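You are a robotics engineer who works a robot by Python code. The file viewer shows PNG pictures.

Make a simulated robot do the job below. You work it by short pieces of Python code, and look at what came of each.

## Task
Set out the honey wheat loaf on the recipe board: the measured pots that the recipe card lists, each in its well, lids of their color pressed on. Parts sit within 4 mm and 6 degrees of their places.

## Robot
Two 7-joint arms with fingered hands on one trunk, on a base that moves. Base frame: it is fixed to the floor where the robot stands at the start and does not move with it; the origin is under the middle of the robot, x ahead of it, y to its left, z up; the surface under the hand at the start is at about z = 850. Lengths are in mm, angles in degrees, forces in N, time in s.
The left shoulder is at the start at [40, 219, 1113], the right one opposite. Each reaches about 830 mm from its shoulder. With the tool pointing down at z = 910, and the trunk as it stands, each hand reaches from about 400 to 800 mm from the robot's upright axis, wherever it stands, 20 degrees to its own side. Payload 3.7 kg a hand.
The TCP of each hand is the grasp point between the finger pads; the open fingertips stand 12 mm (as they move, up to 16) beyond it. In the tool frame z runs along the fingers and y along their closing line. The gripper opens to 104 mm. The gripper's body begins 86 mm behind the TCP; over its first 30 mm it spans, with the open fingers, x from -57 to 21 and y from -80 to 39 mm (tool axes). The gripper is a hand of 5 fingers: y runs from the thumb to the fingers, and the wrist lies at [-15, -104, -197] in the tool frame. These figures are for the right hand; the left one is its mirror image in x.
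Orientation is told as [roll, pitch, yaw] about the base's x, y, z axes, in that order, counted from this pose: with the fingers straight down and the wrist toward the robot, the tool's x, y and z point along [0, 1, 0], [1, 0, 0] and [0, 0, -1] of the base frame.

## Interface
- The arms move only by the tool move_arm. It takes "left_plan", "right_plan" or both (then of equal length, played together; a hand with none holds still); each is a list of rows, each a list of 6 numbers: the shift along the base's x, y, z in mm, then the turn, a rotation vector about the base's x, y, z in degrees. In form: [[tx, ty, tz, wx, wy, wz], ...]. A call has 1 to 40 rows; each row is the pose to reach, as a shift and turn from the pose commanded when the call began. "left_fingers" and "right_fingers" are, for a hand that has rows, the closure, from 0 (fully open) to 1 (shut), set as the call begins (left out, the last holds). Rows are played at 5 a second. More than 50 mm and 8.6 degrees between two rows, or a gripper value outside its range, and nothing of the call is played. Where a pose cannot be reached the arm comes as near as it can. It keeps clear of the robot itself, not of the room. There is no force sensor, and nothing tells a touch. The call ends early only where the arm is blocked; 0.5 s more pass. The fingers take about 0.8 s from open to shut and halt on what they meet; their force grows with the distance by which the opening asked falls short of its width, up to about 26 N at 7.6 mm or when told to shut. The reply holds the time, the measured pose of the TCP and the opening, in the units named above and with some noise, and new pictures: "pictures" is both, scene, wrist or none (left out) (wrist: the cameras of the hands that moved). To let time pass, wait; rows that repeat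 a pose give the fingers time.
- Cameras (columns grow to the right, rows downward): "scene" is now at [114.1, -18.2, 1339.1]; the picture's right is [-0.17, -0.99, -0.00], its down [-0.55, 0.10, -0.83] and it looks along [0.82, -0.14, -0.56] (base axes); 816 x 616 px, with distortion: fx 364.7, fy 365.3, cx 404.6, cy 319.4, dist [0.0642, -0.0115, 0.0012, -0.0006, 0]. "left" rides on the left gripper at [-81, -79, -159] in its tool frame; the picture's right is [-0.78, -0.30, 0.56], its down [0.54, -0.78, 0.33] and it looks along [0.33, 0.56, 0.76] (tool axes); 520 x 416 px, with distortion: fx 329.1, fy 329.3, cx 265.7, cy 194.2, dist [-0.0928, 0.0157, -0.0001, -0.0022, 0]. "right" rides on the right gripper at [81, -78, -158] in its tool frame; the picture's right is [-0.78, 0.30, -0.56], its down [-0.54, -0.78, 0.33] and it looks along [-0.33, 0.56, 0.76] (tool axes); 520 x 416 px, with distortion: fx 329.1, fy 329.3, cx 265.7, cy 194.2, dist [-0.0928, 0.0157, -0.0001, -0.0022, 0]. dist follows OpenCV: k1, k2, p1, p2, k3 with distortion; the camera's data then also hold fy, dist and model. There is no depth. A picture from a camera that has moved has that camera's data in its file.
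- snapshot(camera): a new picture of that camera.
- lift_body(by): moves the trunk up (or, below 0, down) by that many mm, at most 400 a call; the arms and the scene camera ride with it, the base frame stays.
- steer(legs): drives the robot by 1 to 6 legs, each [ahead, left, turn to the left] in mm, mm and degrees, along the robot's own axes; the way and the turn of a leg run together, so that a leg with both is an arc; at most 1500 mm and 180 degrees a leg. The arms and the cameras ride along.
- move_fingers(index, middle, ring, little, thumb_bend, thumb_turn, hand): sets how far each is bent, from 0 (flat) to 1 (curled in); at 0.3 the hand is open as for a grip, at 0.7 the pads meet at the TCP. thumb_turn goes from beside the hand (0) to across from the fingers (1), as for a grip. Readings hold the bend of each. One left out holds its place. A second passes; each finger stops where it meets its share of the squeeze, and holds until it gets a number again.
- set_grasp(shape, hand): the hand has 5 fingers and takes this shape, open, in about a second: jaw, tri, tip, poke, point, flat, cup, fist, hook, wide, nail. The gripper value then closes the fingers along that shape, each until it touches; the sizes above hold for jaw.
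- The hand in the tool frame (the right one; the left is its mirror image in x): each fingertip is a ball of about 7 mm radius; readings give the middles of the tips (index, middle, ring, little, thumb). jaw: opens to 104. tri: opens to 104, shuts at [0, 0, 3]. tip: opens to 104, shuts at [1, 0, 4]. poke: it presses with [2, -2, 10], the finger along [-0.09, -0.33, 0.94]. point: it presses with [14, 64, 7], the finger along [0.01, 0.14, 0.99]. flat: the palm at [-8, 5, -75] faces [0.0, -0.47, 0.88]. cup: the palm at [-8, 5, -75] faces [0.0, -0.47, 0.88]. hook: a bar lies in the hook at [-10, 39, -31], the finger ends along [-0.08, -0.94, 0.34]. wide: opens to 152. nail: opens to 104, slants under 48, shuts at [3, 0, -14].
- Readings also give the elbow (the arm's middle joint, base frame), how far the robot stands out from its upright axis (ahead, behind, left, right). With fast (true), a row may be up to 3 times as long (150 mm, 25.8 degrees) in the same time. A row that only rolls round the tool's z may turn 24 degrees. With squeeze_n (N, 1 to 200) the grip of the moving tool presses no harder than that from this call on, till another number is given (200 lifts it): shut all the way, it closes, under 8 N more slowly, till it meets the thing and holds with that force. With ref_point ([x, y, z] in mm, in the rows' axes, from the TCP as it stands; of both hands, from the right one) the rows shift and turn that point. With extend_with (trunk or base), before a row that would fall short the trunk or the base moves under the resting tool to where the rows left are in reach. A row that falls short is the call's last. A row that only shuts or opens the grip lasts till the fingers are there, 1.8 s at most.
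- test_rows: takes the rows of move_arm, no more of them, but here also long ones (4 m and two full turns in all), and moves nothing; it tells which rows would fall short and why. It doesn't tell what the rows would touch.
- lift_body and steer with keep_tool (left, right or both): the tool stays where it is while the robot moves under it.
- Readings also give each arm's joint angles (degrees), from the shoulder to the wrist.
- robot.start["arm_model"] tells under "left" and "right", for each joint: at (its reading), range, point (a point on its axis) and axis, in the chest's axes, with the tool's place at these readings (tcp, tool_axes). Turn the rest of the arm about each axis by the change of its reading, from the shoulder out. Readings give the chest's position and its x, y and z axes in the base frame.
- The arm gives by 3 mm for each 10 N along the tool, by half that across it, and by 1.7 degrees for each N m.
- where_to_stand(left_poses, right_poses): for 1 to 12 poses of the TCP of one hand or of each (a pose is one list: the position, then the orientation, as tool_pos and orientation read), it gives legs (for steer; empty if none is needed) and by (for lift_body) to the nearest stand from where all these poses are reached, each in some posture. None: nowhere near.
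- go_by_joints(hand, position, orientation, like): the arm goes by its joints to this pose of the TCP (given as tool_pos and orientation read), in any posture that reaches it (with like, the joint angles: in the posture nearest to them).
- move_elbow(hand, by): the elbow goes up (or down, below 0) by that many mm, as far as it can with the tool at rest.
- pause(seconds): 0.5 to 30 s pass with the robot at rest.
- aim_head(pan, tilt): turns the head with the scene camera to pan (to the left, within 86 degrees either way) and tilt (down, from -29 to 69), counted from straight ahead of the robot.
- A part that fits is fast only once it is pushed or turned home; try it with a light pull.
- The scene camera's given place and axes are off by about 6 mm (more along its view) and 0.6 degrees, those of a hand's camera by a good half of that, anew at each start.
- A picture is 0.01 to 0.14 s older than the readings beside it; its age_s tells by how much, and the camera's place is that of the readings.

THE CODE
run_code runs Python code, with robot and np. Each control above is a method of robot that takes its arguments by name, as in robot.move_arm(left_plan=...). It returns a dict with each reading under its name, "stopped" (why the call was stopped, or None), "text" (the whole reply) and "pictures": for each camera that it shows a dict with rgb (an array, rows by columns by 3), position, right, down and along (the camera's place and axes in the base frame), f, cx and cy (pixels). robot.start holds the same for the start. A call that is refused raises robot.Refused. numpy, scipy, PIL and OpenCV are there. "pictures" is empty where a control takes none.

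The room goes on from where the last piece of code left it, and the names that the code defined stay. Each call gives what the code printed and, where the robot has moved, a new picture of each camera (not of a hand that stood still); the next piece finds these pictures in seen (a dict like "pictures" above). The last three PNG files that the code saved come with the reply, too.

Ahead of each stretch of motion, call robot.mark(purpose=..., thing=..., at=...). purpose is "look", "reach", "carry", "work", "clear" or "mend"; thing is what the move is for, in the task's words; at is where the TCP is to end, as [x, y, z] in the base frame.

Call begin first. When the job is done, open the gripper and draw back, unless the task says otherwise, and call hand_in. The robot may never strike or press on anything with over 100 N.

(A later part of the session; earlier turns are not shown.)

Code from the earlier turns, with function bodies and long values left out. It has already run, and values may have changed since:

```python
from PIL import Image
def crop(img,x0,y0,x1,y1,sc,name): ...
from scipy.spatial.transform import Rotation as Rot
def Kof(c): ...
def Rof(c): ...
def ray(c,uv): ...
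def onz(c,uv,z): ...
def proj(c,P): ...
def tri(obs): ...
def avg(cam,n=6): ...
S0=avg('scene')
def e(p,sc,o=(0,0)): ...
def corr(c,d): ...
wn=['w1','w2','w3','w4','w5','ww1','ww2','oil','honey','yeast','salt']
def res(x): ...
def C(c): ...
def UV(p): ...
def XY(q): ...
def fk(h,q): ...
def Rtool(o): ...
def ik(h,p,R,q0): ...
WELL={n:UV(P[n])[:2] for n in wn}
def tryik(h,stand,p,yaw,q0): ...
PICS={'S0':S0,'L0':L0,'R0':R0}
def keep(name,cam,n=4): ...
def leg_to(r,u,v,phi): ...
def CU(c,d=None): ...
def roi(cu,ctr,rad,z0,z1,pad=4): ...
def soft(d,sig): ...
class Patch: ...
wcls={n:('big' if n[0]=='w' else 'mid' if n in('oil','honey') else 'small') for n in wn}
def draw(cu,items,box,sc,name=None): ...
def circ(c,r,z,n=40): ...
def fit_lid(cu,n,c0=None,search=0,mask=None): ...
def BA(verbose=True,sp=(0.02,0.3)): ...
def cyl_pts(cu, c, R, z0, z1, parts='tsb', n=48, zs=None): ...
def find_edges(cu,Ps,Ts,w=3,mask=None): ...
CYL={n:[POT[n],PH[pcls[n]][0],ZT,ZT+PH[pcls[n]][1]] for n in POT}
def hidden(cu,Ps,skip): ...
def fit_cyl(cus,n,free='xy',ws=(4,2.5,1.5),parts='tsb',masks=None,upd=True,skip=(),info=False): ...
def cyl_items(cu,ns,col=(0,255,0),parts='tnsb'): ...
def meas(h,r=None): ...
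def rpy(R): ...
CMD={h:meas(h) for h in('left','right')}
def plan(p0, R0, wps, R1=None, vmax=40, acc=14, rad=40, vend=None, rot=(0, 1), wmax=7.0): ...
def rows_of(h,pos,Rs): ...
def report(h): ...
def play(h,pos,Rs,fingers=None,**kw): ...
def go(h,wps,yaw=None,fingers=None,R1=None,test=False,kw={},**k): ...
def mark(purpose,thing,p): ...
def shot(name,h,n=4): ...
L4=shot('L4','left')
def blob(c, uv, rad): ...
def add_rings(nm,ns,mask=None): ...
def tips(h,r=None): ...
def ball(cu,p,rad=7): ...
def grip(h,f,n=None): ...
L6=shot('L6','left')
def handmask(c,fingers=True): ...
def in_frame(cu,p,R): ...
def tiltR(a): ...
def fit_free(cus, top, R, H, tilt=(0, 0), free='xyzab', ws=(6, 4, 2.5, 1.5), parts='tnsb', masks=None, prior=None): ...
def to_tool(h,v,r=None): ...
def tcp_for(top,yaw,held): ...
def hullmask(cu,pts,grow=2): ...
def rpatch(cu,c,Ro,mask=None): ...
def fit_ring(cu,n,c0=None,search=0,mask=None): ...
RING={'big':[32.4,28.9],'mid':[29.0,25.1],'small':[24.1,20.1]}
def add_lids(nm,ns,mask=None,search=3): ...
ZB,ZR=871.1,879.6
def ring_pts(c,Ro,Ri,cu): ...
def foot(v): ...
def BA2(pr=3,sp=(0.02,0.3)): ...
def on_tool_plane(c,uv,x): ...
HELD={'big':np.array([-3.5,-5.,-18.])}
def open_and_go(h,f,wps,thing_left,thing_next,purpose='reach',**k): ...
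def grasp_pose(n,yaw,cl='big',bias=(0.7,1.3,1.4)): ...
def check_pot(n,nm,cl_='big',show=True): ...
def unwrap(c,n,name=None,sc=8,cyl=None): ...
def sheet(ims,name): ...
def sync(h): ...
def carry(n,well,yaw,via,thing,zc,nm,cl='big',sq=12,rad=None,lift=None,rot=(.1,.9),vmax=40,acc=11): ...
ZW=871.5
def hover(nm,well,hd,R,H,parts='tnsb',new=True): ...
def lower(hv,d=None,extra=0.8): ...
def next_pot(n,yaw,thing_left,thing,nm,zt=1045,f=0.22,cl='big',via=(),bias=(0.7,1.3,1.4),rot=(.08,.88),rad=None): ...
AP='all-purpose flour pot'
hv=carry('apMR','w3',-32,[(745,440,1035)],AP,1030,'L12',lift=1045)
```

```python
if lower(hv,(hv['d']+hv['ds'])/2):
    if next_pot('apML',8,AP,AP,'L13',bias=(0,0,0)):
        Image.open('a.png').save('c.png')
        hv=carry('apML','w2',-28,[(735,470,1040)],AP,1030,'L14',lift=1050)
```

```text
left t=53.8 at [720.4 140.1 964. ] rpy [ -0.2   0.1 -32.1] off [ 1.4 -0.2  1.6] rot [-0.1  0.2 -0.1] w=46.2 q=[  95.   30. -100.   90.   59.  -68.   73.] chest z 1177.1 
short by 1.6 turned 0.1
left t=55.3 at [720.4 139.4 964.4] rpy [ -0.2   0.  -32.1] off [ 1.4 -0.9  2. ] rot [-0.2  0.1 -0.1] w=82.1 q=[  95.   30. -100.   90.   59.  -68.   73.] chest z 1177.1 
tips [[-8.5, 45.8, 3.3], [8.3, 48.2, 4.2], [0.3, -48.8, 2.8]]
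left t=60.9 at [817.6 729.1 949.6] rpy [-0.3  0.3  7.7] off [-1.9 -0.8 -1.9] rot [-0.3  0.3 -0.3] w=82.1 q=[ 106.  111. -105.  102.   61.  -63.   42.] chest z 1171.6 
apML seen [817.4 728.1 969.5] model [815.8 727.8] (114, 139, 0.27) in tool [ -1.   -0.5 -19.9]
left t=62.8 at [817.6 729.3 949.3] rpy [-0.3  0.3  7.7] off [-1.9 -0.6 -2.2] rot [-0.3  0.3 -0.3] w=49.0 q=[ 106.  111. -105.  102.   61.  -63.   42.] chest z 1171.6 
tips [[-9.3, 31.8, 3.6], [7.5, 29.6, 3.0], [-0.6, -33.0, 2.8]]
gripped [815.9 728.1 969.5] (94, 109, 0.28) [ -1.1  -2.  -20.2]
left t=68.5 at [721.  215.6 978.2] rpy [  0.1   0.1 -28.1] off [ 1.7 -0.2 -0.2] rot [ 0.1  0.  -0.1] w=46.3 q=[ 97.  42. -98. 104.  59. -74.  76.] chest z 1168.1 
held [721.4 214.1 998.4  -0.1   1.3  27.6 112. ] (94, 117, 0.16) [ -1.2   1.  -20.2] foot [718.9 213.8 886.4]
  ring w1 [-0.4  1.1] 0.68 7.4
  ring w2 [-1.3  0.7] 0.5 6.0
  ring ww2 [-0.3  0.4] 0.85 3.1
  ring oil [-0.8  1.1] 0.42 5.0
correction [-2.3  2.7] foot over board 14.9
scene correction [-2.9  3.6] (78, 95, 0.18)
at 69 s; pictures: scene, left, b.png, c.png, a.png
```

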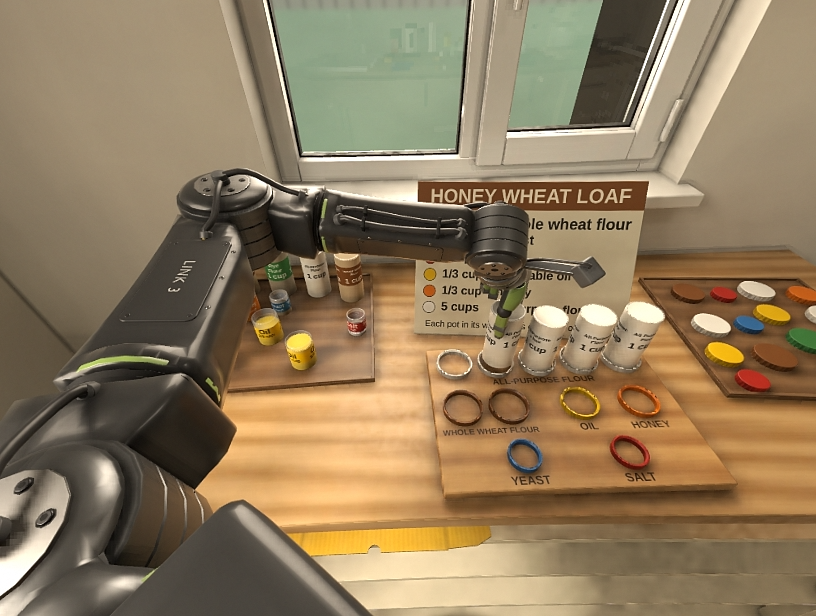

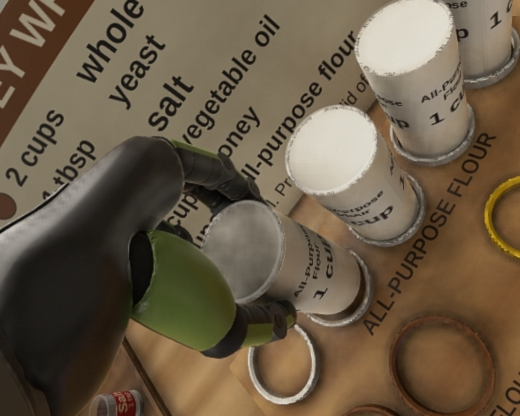

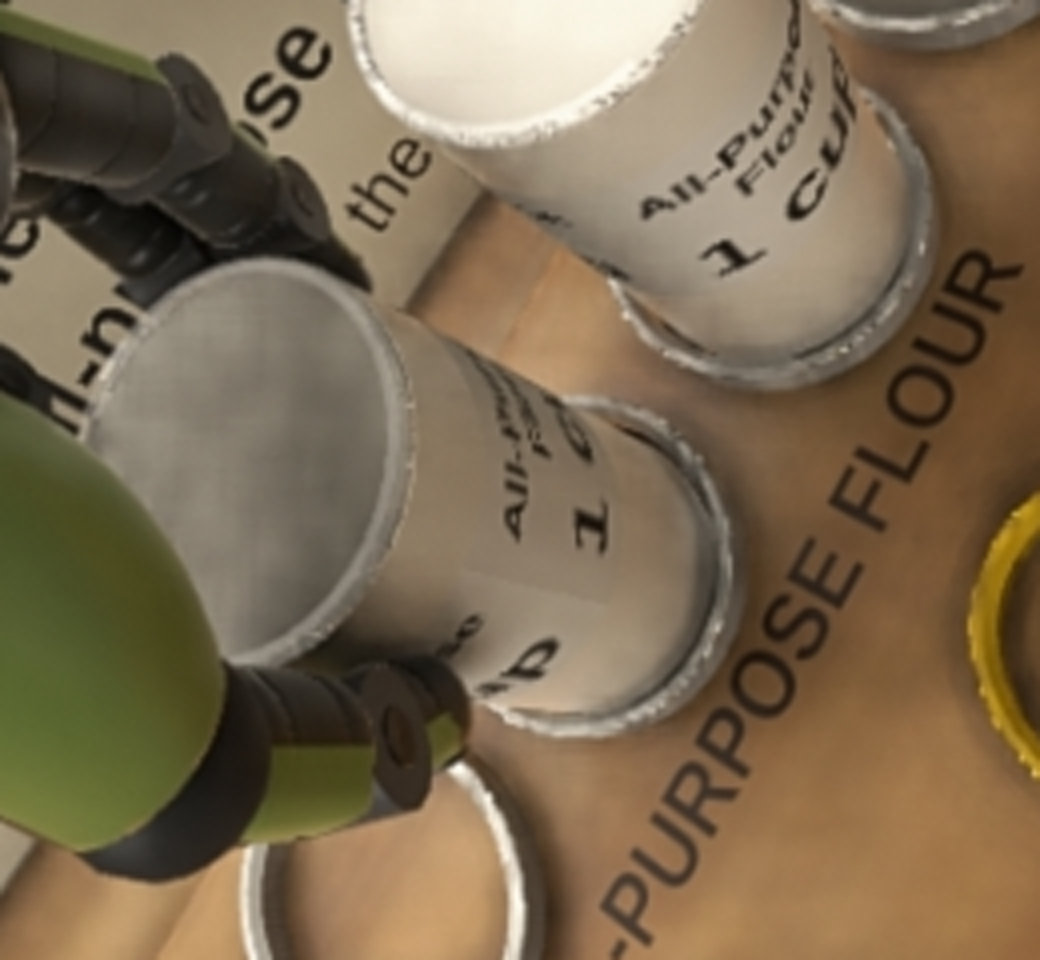

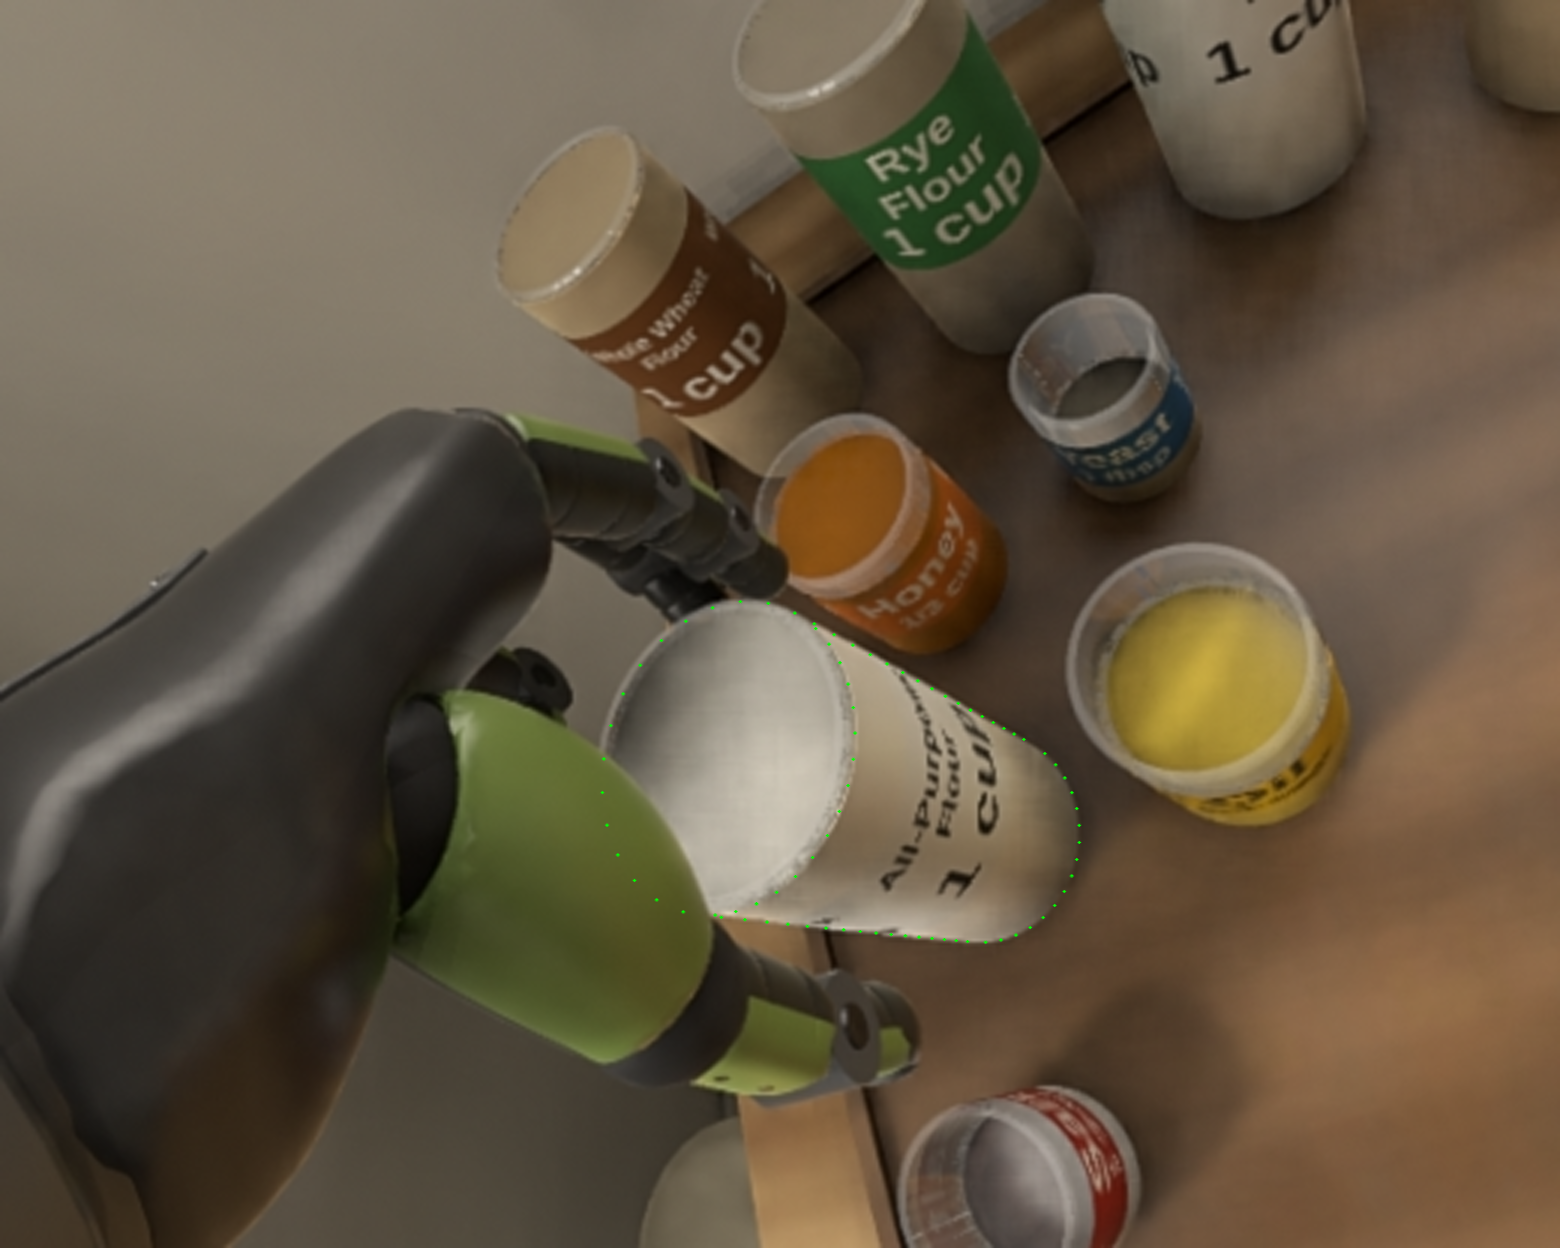

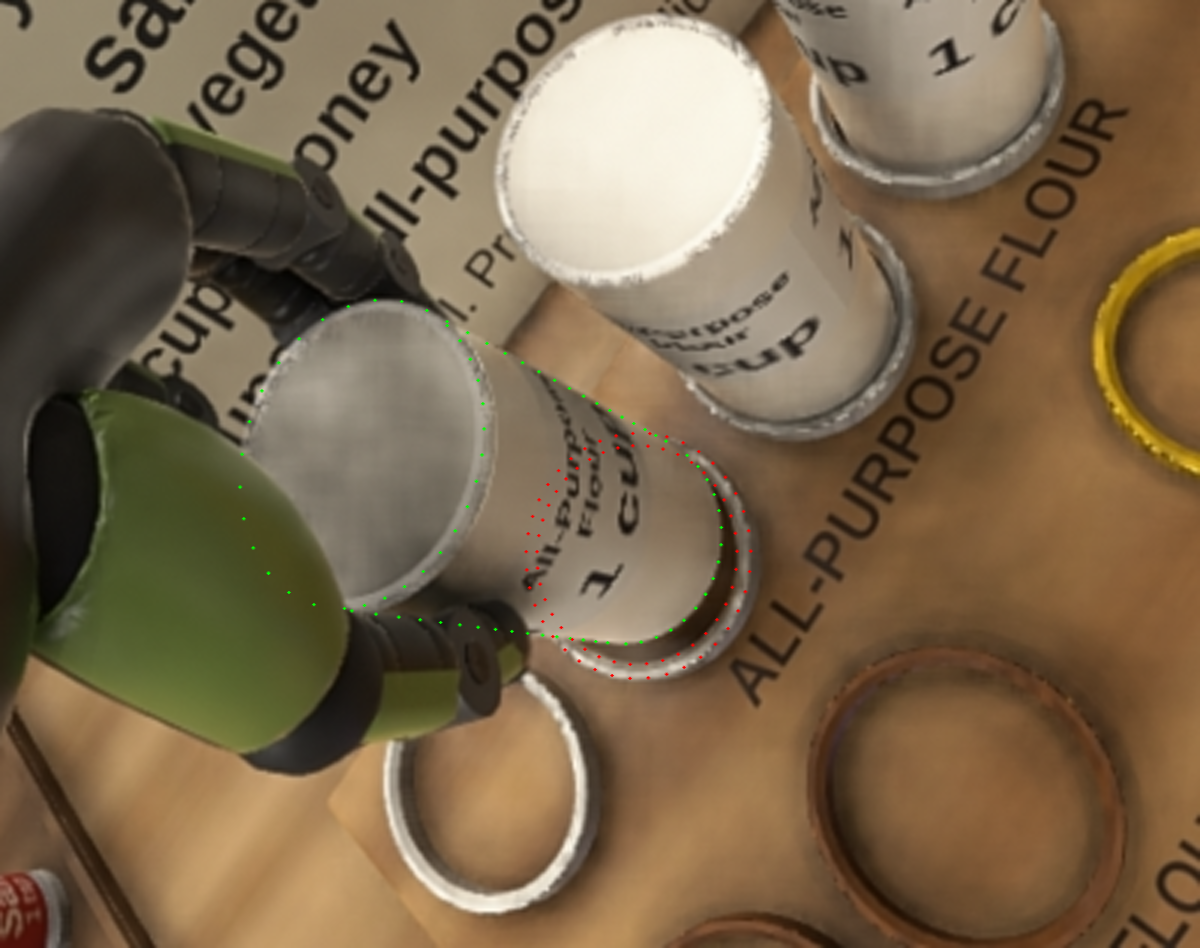

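```python
for ob in([(CU(L4),e((137,505),3)),(CU(PICS['L11']),e((84,377),3)),(CU(S0),e((373,425),2))],[(CU(L4),e((193,535),3)),(CU(PICS['L11']),e((163,416),3)),(CU(S0),e((378,441),2))]): print('sill',tri(ob))
l11=PICS['L11']; l13=PICS['L13']
for n in('apB','wwR'): print(n,fit_cyl([CU(l11)],n,'xy',parts='tnsb',masks=[handmask(l11)]))
for n in('wwL','rye','honey','yeast','oilM'): print(n,fit_cyl([CU(l13)],n,'xy',parts='tnsb',masks=[handmask(l13)]),fit_cyl([CU(l13),CU(PICS['L9'])],n,'xyrt',parts='tnsb',masks=[handmask(l13),handmask(PICS['L9'])],upd=False))
sill=tri([(CU(L4),e((137,505),3)),(CU(PICS['L11']),e((84,377),3)),(CU(S0),e((373,425),2))])[0]
if sill[0]>1050 and lower(hv,(hv['d']+hv['ds'])/2):
    if next_pot('apB',-3,AP,AP,'L15',bias=(0,0,0),via=[(800,450,1045)]):
        Image.open('a.png').save('c.png')
```

```text
sill (array([1076. ,  714.6, 1019.4]), [2.0, 1.8, 1.5])
sill (array([1080.4,  720.1,  992. ]), [0.8, 1.4, 0.3])
apB (array([977.7, 579. ,  27.6, 857.5, 969.5]), 55, 90, 0.24)
wwR (array([956.2, 499.6,  27.6, 857.5, 969.5]), 83, 113, 0.2)
wwL (array([978.7, 748.3,  27.6, 857.5, 969.5]), 88, 97, 0.16) (array([979.6, 748.6,  27.5, 857.5, 969.2]), 139, 176, 0.21)
rye (array([978.7, 663.1,  27.6, 857.5, 969.5]), 72, 80, 0.16) (array([979.2, 663. ,  27.6, 857.5, 969.2]), 146, 166, 0.24)
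honey (array([893.4, 719. ,  24. , 857.5, 916. ]), 97, 116, 0.24) (array([894. , 719.3,  24.2, 857.5, 915. ]), 111, 169, 0.25)
yeast (array([907.5, 652.1,  18.8, 857.5, 900.5]), 48, 91, 0.4) (array([909.3, 652. ,  19.3, 857.5, 898.6]), 151, 204, 0.23)
oilM (array([819.4, 655.5,  24. , 857.5, 916. ]), 79, 118, 0.22) (array([819.1, 655.6,  23.7, 857.5, 916.3]), 148, 205, 0.28)
left t=69.9 at [718.8 219.  963. ] rpy [  0.1   0.1 -28.1] off [0.3 0.3 0.5] rot [ 0.1  0.  -0.1] w=46.3 q=[ 96.  43. -98. 105.  57. -74.  77.] chest z 1168.1 
short by 0.5 turned 0.0
left t=71.4 at [719.4 219.2 964.7] rpy [  0.1   0.1 -28.1] off [0.9 0.4 2.2] rot [ 0.1  0.  -0.1] w=82.7 q=[ 96.  43. -98. 105.  57. -74.  77.] chest z 1168.1 
tips [[-9.0, 47.5, 4.3], [9.9, 47.2, 3.7], [0.5, -47.9, 3.6]]
left t=76.5 at [980.9 580.3 950.3] rpy [ 0.   0.1 -3. ] off [-0.9  0.  -1.2] rot [ 0.   0.1 -0. ] w=82.7 q=[ 90.  71. -96.  63.  74. -52.  32.] chest z 1176.5 
apB seen [978.  580.4 969.5] model [977.7 579. ] (84, 129, 0.36) in tool [ -0.1  -2.9 -19.2]
at 76 s; pictures: scene, left, b.png, a.png, c.png
```

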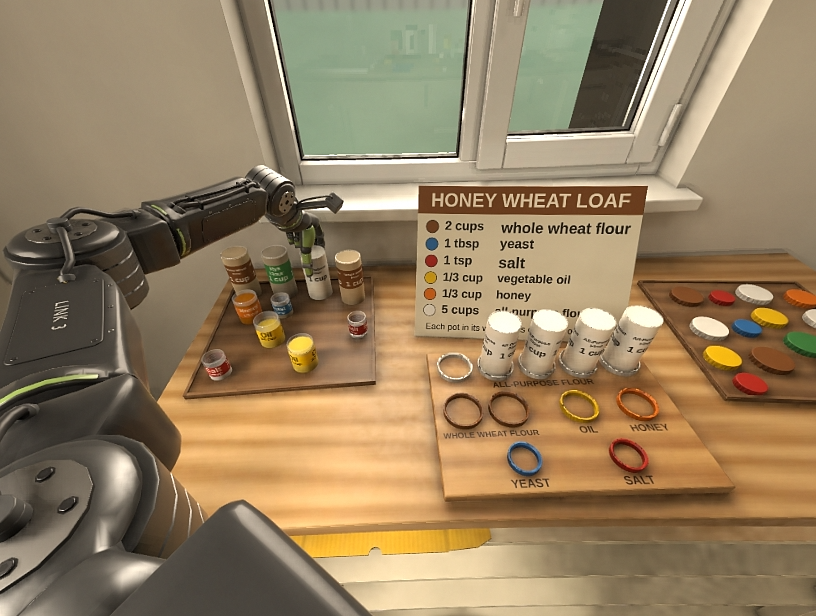

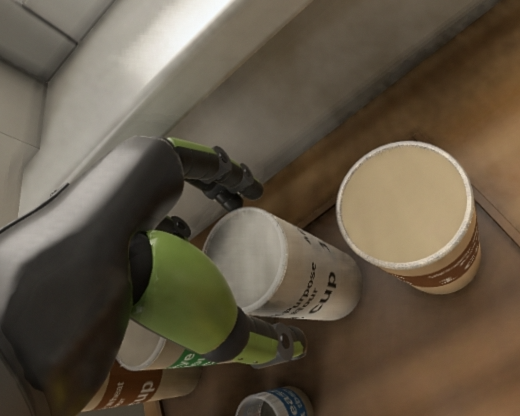

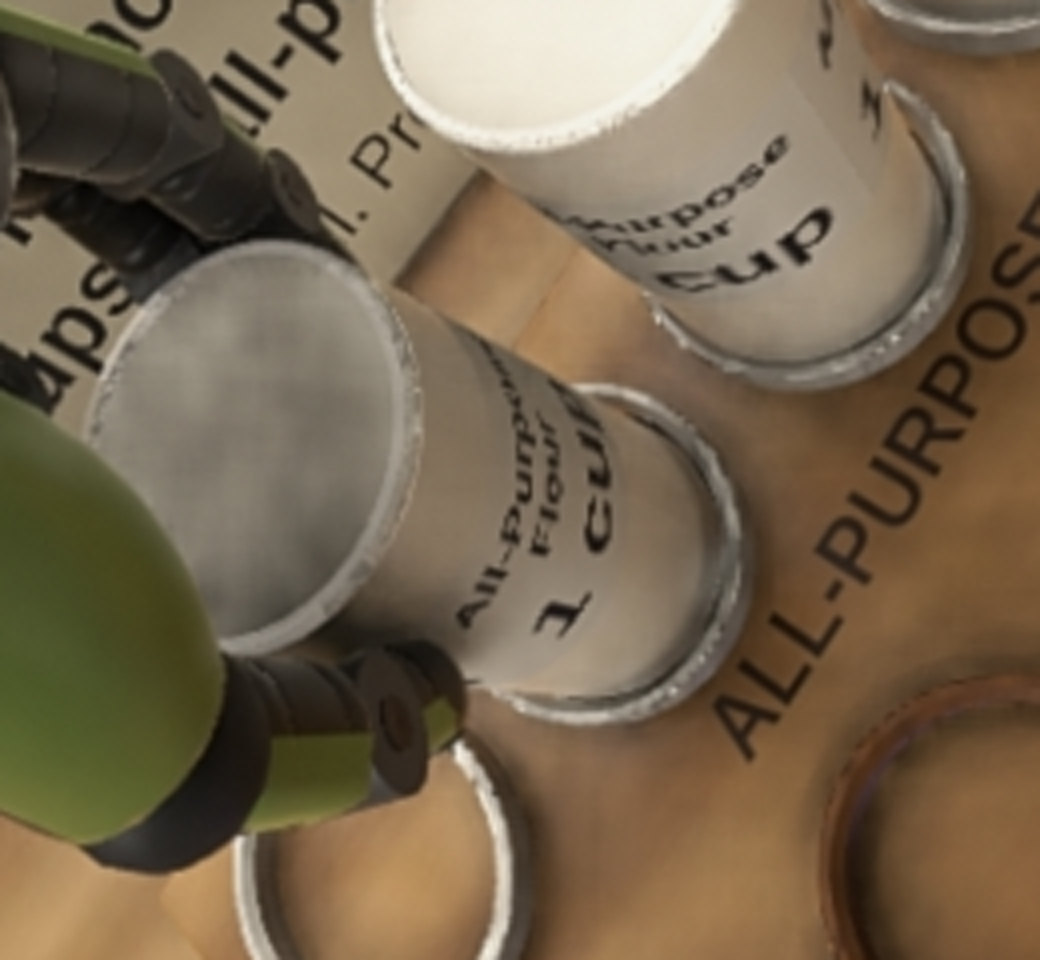

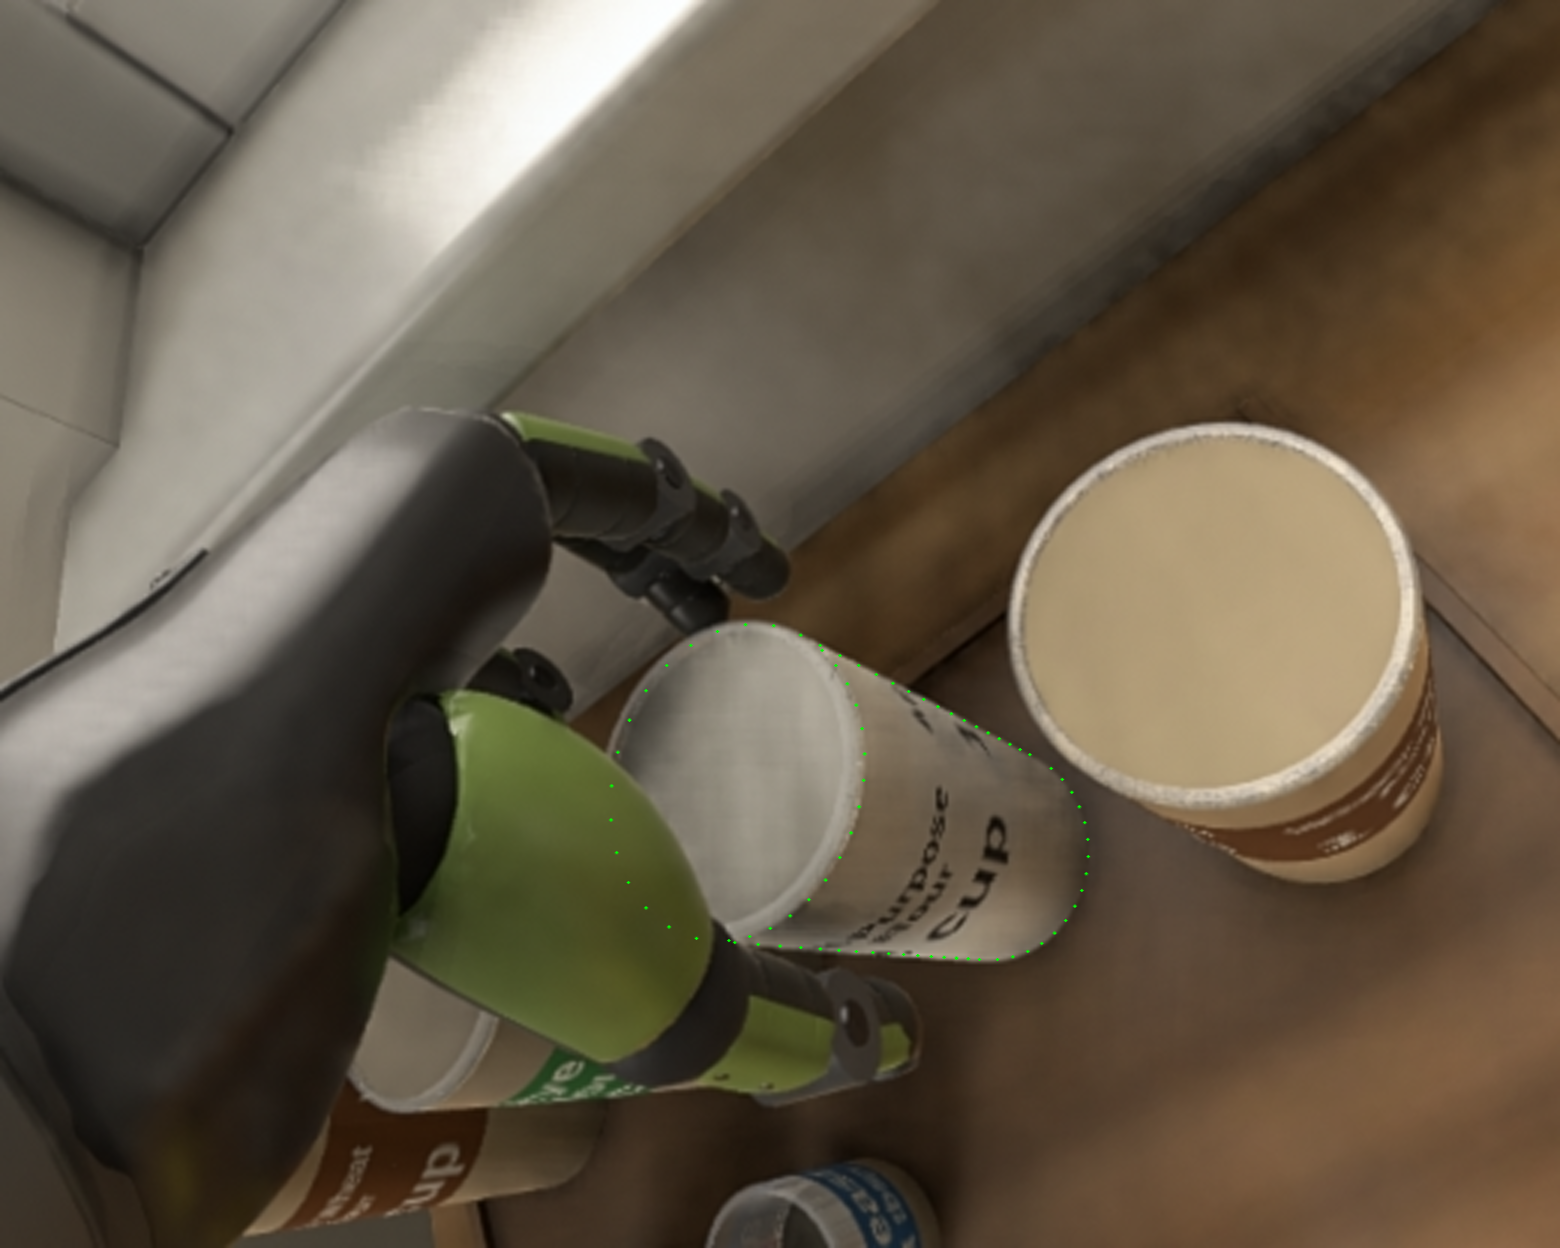

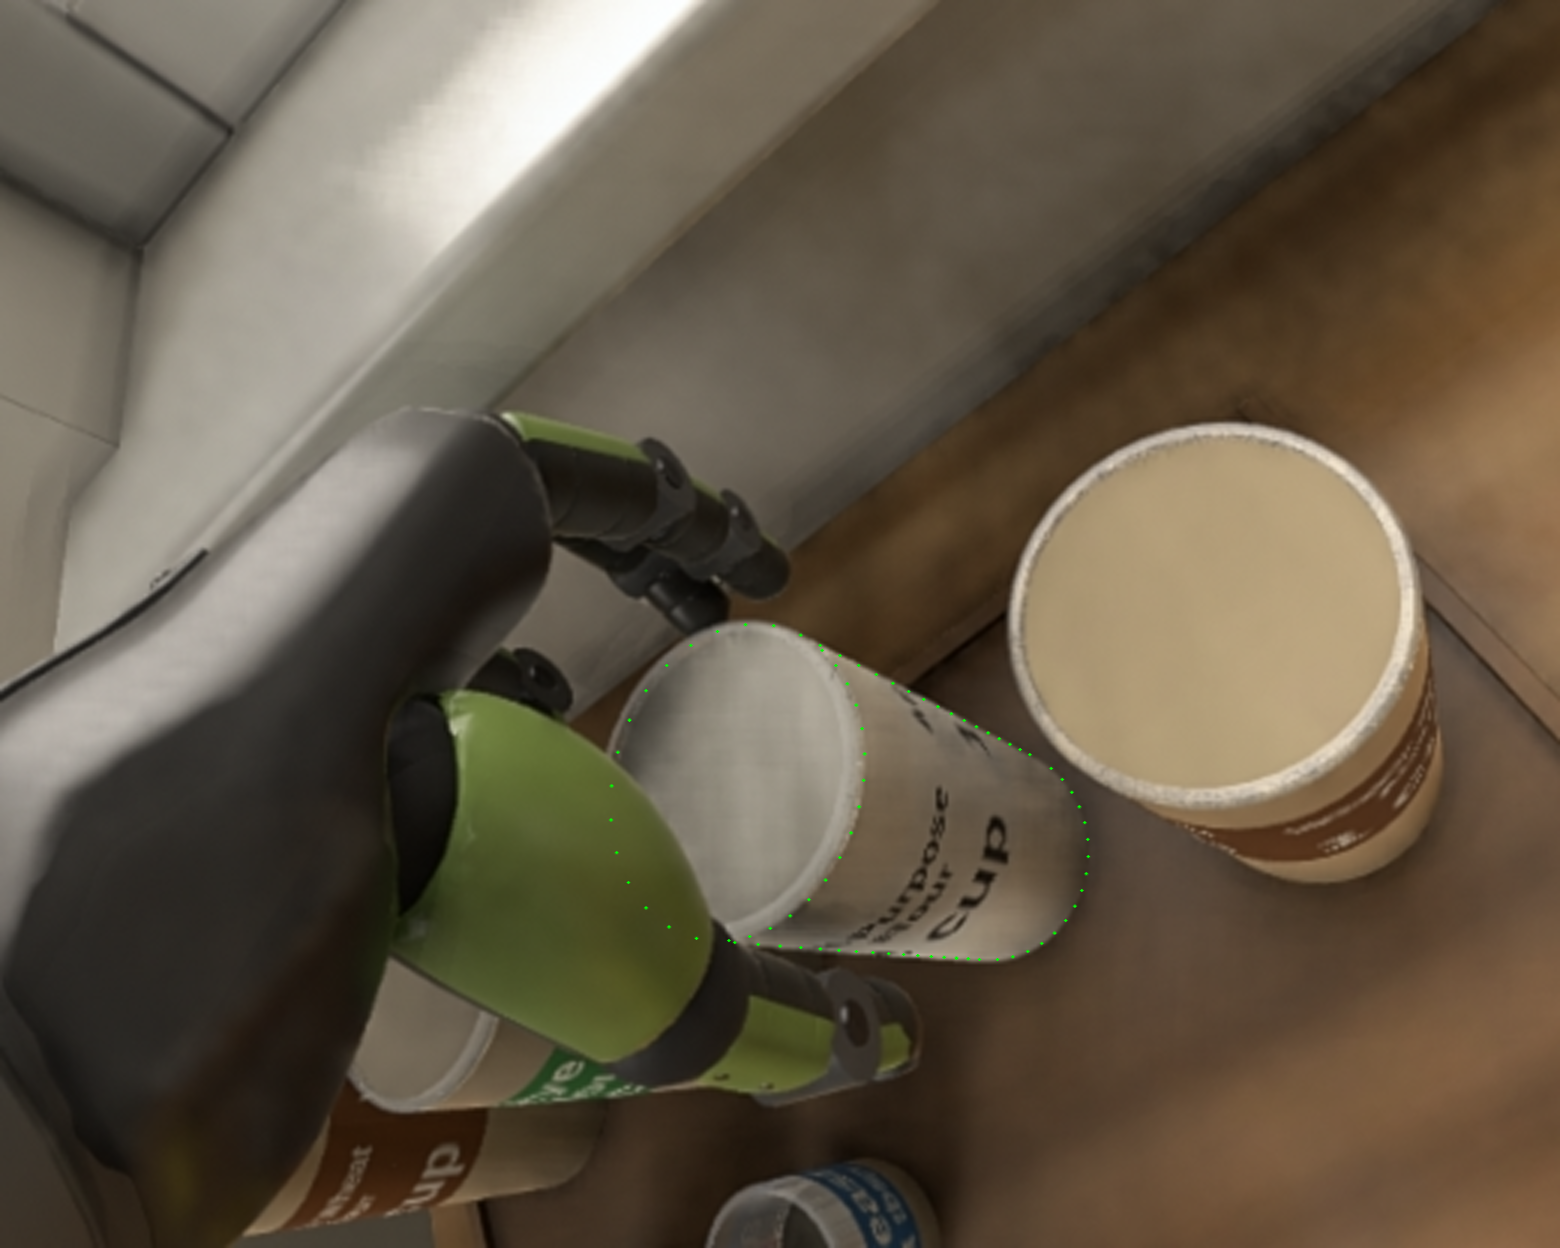

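```python
l15=PICS['L15']; print(fit_cyl([CU(l15)],'wwR','xy',parts='tnsb'),fit_cyl([CU(l15),CU(l11),CU(L6)],'wwR','xyrt',parts='tnsb',upd=False))
hv=carry('apB','w1',-22,[(850,570,1040),(750,420,1030)],AP,1025,'L16',lift=1030,rad=[35,60,70,22],rot=(.2,.9))
Image.open('a.png').resize((800,632)).save('a.png')
```

```text
(array([956.2, 500.6,  27.6, 857.5, 969.5]), 63, 116, 0.44) (array([956.7, 500.3,  28. , 857.5, 970.3]), 202, 334, 0.4)
left t=78.6 at [980.3 580.5 950.7] rpy [-0.1  0.1 -3. ] off [-1.4  0.2 -0.8] rot [-0.1  0.1 -0. ] w=51.4 q=[ 90.  71. -96.  63.  74. -52.  32.] chest z 1176.5 
tips [[-8.8, 26.6, 5.1], [9.2, 29.2, 4.6], [-0.1, -40.7, 3.5]]
gripped [978.3 580.4 969.5] (83, 108, 0.26) [ -0.2  -2.  -18.8]
left t=83.5 at [717.2 291.9 980.9] rpy [ -0.2   0.3 -22.1] off [-0.4  0.6  1.1] rot [-0.1  0.4 -0.1] w=45.8 q=[ 95.  55. -96. 116.  56. -79.  80.] chest z 1173.6 
held [716.2 291.4 999.7  -1.    2.4  27.6 112. ] (78, 117, 0.23) [ -0.9  -0.8 -18.8] foot [711.6 289.4 887.8]
  ring w1 [-0.2 -0. ] 0.5 4.5
  ring ww1 [ 0.7 -0.3] 0.75 3.2
  ring ww2 [0.4 0.5] 0.6 2.7
correction [4.4 2.5] foot over board 16.3
scene correction [4.2 3.3] (77, 94, 0.22)
at 84 s; pictures: scene, left, a.png
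```

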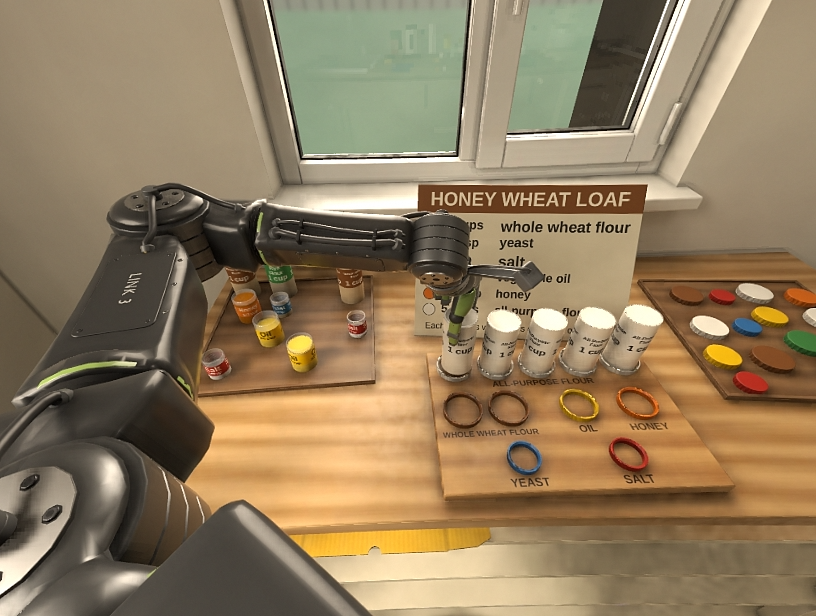

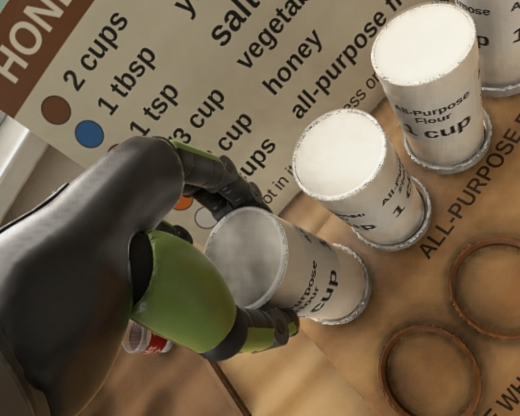

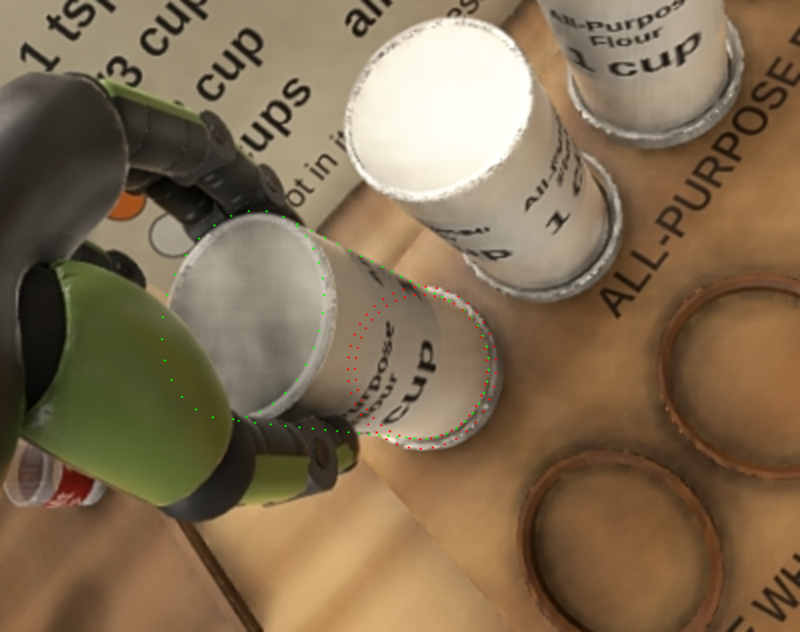

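```python
def lower(hv,d=None,extra=0.8,lev=.8):
    d=(hv['d']+hv['ds'])/2 if d is None else d; sync('left'); p0,Rc=CMD['left']; R0=meas('left')[1]
    v=hv['v']; f=foot(v); Rl=tiltR(-lev*v[3:5]) if np.hypot(*v[3:5])>1 else np.eye(3); p1=f+Rl@(p0-f)+[d[0],d[1],0]
    go('left',[p1-[0,0,3],p1-[0,0,hv['h']+extra]],R1=Rl@Rc,vmax=7,acc=5,rad=2,rot=(0,.3))
    p,R=meas('left'); short=p[2]-CMD['left'][0][2]; ang=np.degrees(Rot.from_matrix(R@(Rl@R0).T).magnitude())
    print('short by',round(short,1),'turned',round(ang,2))
    CYL[hv['well']]=[WELL[hv['well']].copy(),hv['R'],ZW,ZW+hv['H']]
    c=shot('tmp','left',2); crop(c['rgb'],180,140,440,380,2.5,'b.png')
    return short<2.6 and ang<.6
def hand_balls(h,yf,yt):
    # spheres (x,y,z,r) of the hand in the three-finger shape; yf, yt: y of finger tips and thumb tip
    B=[]
    def cap(a,b,ra,rb,n=5):
        for t in np.linspace(0,1,n): B.append(np.r_[np.array(a)*(1-t)+np.array(b)*t,ra*(1-t)+rb*t])
    for x in(-9,9):
        pip=(x,min(47,38+.25*yf),-34); dip=(x,max(yf,.5*yf+24.5),-10)
        cap((x,29,-80),pip,12,10); cap(pip,dip,10,9,3); cap(dip,(x,yf,5),9,7.5,3)
    cap((28,28,-80),(28,25,-42),12,11); cap((28,25,-42),(26,-7,-50),11,9); cap((46,26,-85),(44,20,-50),12,10); cap((44,20,-50),(36,-9,-55),10,9)
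    cap((0,-50,-105),(0,min(-42,yt+4),-44),24,14); cap((0,min(-42,yt+4),-44),(0,yt-4,-17),13,10,3); cap((0,yt-4,-17),(0,yt,5),10,7.5,3)
    for x in(0,36): cap((x,18,-100),(x,-58,-125),21,22)
    cap((15,-60,-140),(15,-104,-197),40,50); cap((-15,-80,-170),(-81,-79,-172),15,28)
    B=np.array(B)
    if h=='right': B[:,0]*=-1
    return B
def clearance(h,p,R,yf=49,yt=-49,skip=(),cyl=None):
    B=hand_balls(h,yf,yt); W=p+B[:,:3]@R.T; out={}
    for n,(c,r_,z0,z1) in (cyl or CYL).items():
        if n in skip: continue
        dr=np.linalg.norm(W[:,:2]-c,axis=1)-r_; dz=W[:,2]-z1
        d=np.where(dz>0,np.hypot(np.maximum(dr,0),dz),dr)-B[:,3]; out[n]=round(float(d.min()),1)
    return sorted(out.items(),key=lambda x:x[1])[:3]
ok=lower(hv)
full=dict(CYL); full.update({n:[WELL[n],27.6,ZW,ZW+112] for n in('ww1','ww2')})
for n,z,yf in(('oil',914,42),('honey',914,42),('yeast',899,37),('salt',899,37),('ww1',965,47),('ww2',965,47)):
    print(n,[(y,clearance('left',np.r_[WELL[n],z],Rtool([0,0,y]),yf,-yf,(n,),full)[0]) for y in(-20,-30,-40,-50,-60,-70)])
rest={k:v for k,v in CYL.items() if k in('rye','oilM','saltL','yeast')}
for n,z,yf in(('honey',900,42),('yeast',885,37)):
    print(n,[(y,clearance('left',np.r_[CYL[n][0],z],Rtool([0,0,y]),yf,-yf,(n,),rest)[0]) for y in(-90,-75,-60,-45,-20,0,20,40,55,70,85)])
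for n,z,yf in(('oilF',900,42),('saltR',885,37)):
    print(n,[(y,clearance('left',np.r_[CYL[n][0],z],Rtool([0,0,y]),yf,-yf,(n,))[0]) for y in(-30,-15,0,15)])
```

```text
left t=84.6 at [720.5 292.2 964.7] rpy [  1.3  -1.2 -22.2] off [ 2.1 -1.3  0.8] rot [-0.1  0.3 -0.2] w=46.3 q=[ 93.  54. -97. 117.  52. -79.  81.] chest z 1173.6 
short by 0.8 turned 0.12
oil [(-20, ('w4', 16.8)), (-30, ('w3', 13.1)), (-40, ('w3', 12.4)), (-50, ('w3', 14.6)), (-60, ('w4', 17.7)), (-70, ('w4', 13.0))]
honey [(-20, ('w5', 10.2)), (-30, ('w5', 11.6)), (-40, ('w5', 15.7)), (-50, ('w5', 12.6)), (-60, ('w5', 8.0)), (-70, ('w5', 6.3))]
yeast [(-20, ('ww2', 1.5)), (-30, ('ww2', 6.0)), (-40, ('ww2', 0.0)), (-50, ('ww2', -5.3)), (-60, ('ww2', -7.1)), (-70, ('ww2', -4.9))]
salt [(-20, ('ww2', 87.3)), (-30, ('ww2', 92.0)), (-40, ('ww2', 90.5)), (-50, ('ww2', 85.0)), (-60, ('ww2', 76.8)), (-70, ('ww2', 70.7))]
ww1 [(-20, ('w1', 10.7)), (-30, ('w1', 15.0)), (-40, ('ww2', 11.5)), (-50, ('ww2', 3.7)), (-60, ('ww2', -3.3)), (-70, ('ww2', -8.1))]
ww2 [(-20, ('w2', 10.6)), (-30, ('w2', 14.9)), (-40, ('ww1', 19.6)), (-50, ('ww1', 10.8)), (-60, ('ww1', 2.2)), (-70, ('ww1', -5.3))]
honey [(-90, ('yeast', -2.9)), (-75, ('yeast', -1.6)), (-60, ('yeast', -2.2)), (-45, ('yeast', 4.5)), (-20, ('rye', 16.6)), (0, ('rye', 23.0)), (20, ('oilM', 22.8)), (40, ('oilM', 17.5)), (55, ('oilM', 20.1)), (70, ('yeast', 12.0)), (85, ('yeast', 3.1))]
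yeast [(-90, ('rye', -2.4)), (-75, ('rye', -8.2)), (-60, ('rye', -17.4)), (-45, ('rye', -17.1)), (-20, ('rye', -7.3)), (0, ('rye', -13.4)), (20, ('rye', -13.5)), (40, ('rye', -5.8)), (55, ('rye', 5.4)), (70, ('rye', 14.8)), (85, ('rye', 22.4))]
oilF [(-30, ('oilM', 38.8)), (-15, ('oilM', 37.2)), (0, ('oilM', 39.7)), (15, ('oilM', 31.1))]
saltR [(-30, ('wwR', 35.1)), (-15, ('wwR', 37.8)), (0, ('wwR', 35.8)), (15, ('wwR', 36.1))]
at 85 s; pictures: scene, left, b.png
```

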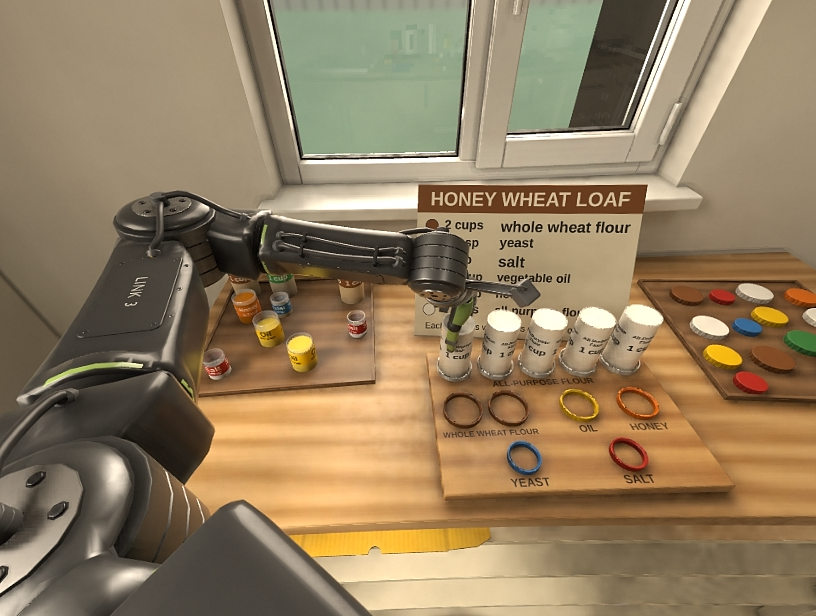

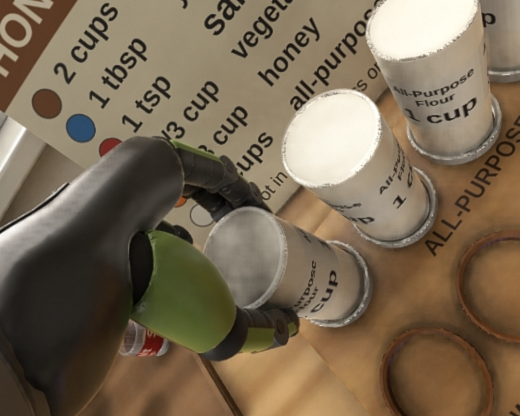

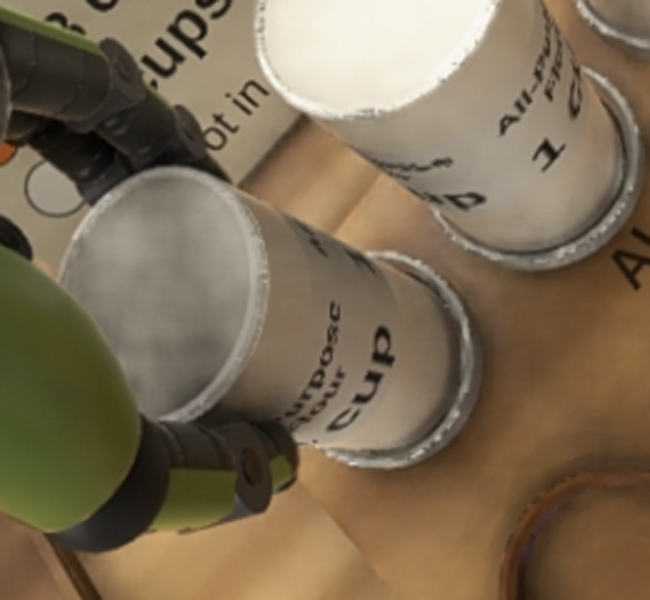

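```python
print([(y,clearance('left',np.r_[CYL['honey'][0],900],Rtool([0,0,y]),41,-41,('honey',))[:2]) for y in(-35,-30,-25,-20,-15)])
def test_path(h,legs):
    pos=[np.array(p,float) for p,R in legs]; Rs=[R if np.ndim(R)==2 else Rtool([0,0,R]) for p,R in legs]
    print(robot.test_rows(**{h+'_plan':rows_of(h,pos,Rs)})['text'].split('\n')[0:3])
y=CYL['yeast'][0]
for yaw in(65,75,85): test_path('left',[([720,292,1040],-22),([800,500,1040],25),([y[0],y[1],1030],yaw),([y[0],y[1],885],yaw)])
test_path('left',[([720,292,1040],-22),([800,500,1040],0),([981,750,1030],15),([981,750,950],15)])
stand=(172.6,401,-36.3,62)
for yaw in(60,75): print(tryik('left',stand,(y[0],y[1],885),yaw,np.array([96,91,-102,101,61,-59,51.])),tryik('left',stand,(y[0],y[1],1030),yaw,np.array([96,91,-102,101,61,-59,51.])))
s11=PICS['L12s']; cs=CU(keep('S16','scene',8))
sheet([unwrap(PICS['S16'],'oilF',sc=5),unwrap(PICS['S0'],'oilF',sc=5),unwrap(PICS['L14s'],'oilM',sc=5),unwrap(PICS['L4'],'oilF',sc=5),unwrap(PICS['L13'],'honey',sc=5)],'a.png')
```

```text
[(-35, [('wwL', 2.3), ('yeast', 11.4)]), (-30, [('wwL', 3.9), ('yeast', 15.0)]), (-25, [('wwL', 6.2), ('rye', 16.6)]), (-20, [('wwL', 9.1), ('rye', 16.6)]), (-15, [('wwL', 12.3), ('rye', 17.3)])]
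['every row is in reach', 'left fingertips at the last pose, as now bent (base frame): [[1070.0, 407.0, 879.0], [1056.0, 418.0, 880.0], [1025.0, 406.0, 949.0], [1014.0, 412.0, 953.0], [1022.0, 364.0, 880.0]]']
['every row is in reach', 'left fingertips at the last pose, as now bent (base frame): [[1067.0, 411.0, 879.0], [1051.0, 419.0, 880.0], [1023.0, 402.0, 949.0], [1011.0, 406.0, 953.0], [1028.0, 361.0, 880.0]]']
['every row is in reach', 'left fingertips at the last pose, as now bent (base frame): [[1064.0, 414.0, 879.0], [1047.0, 419.0, 880.0], [1021.0, 398.0, 949.0], [1009.0, 400.0, 953.0], [1034.0, 358.0, 880.0]]']
['every row is in reach', 'left fingertips at the last pose, as now bent (base frame): [[1169.0, 459.0, 944.0], [1168.0, 477.0, 945.0], [1139.0, 493.0, 1014.0], [1137.0, 505.0, 1018.0], [1106.0, 468.0, 945.0]]']
(array([ 68.7,  72.3, -78.8,  73.6,  49.6, -86. , 102.1]), np.float64(0.00019466906676912892)) (array([  99.5,   73.9,  -92.8,   75.6,   53.6, -100.3,   92.2]), np.float64(0.00034069577924747787))
(array([ 76. ,  67. , -87.5,  65.1,  54.7, -92. , 112.4]), np.float64(0.00024729817244699415)) (array([ 104.7,   68.1, -101.8,   67.3,   58.3, -105.1,  103.9]), np.float64(0.00039161466917911667))
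at 85 s; pictures: scene, a.png
```

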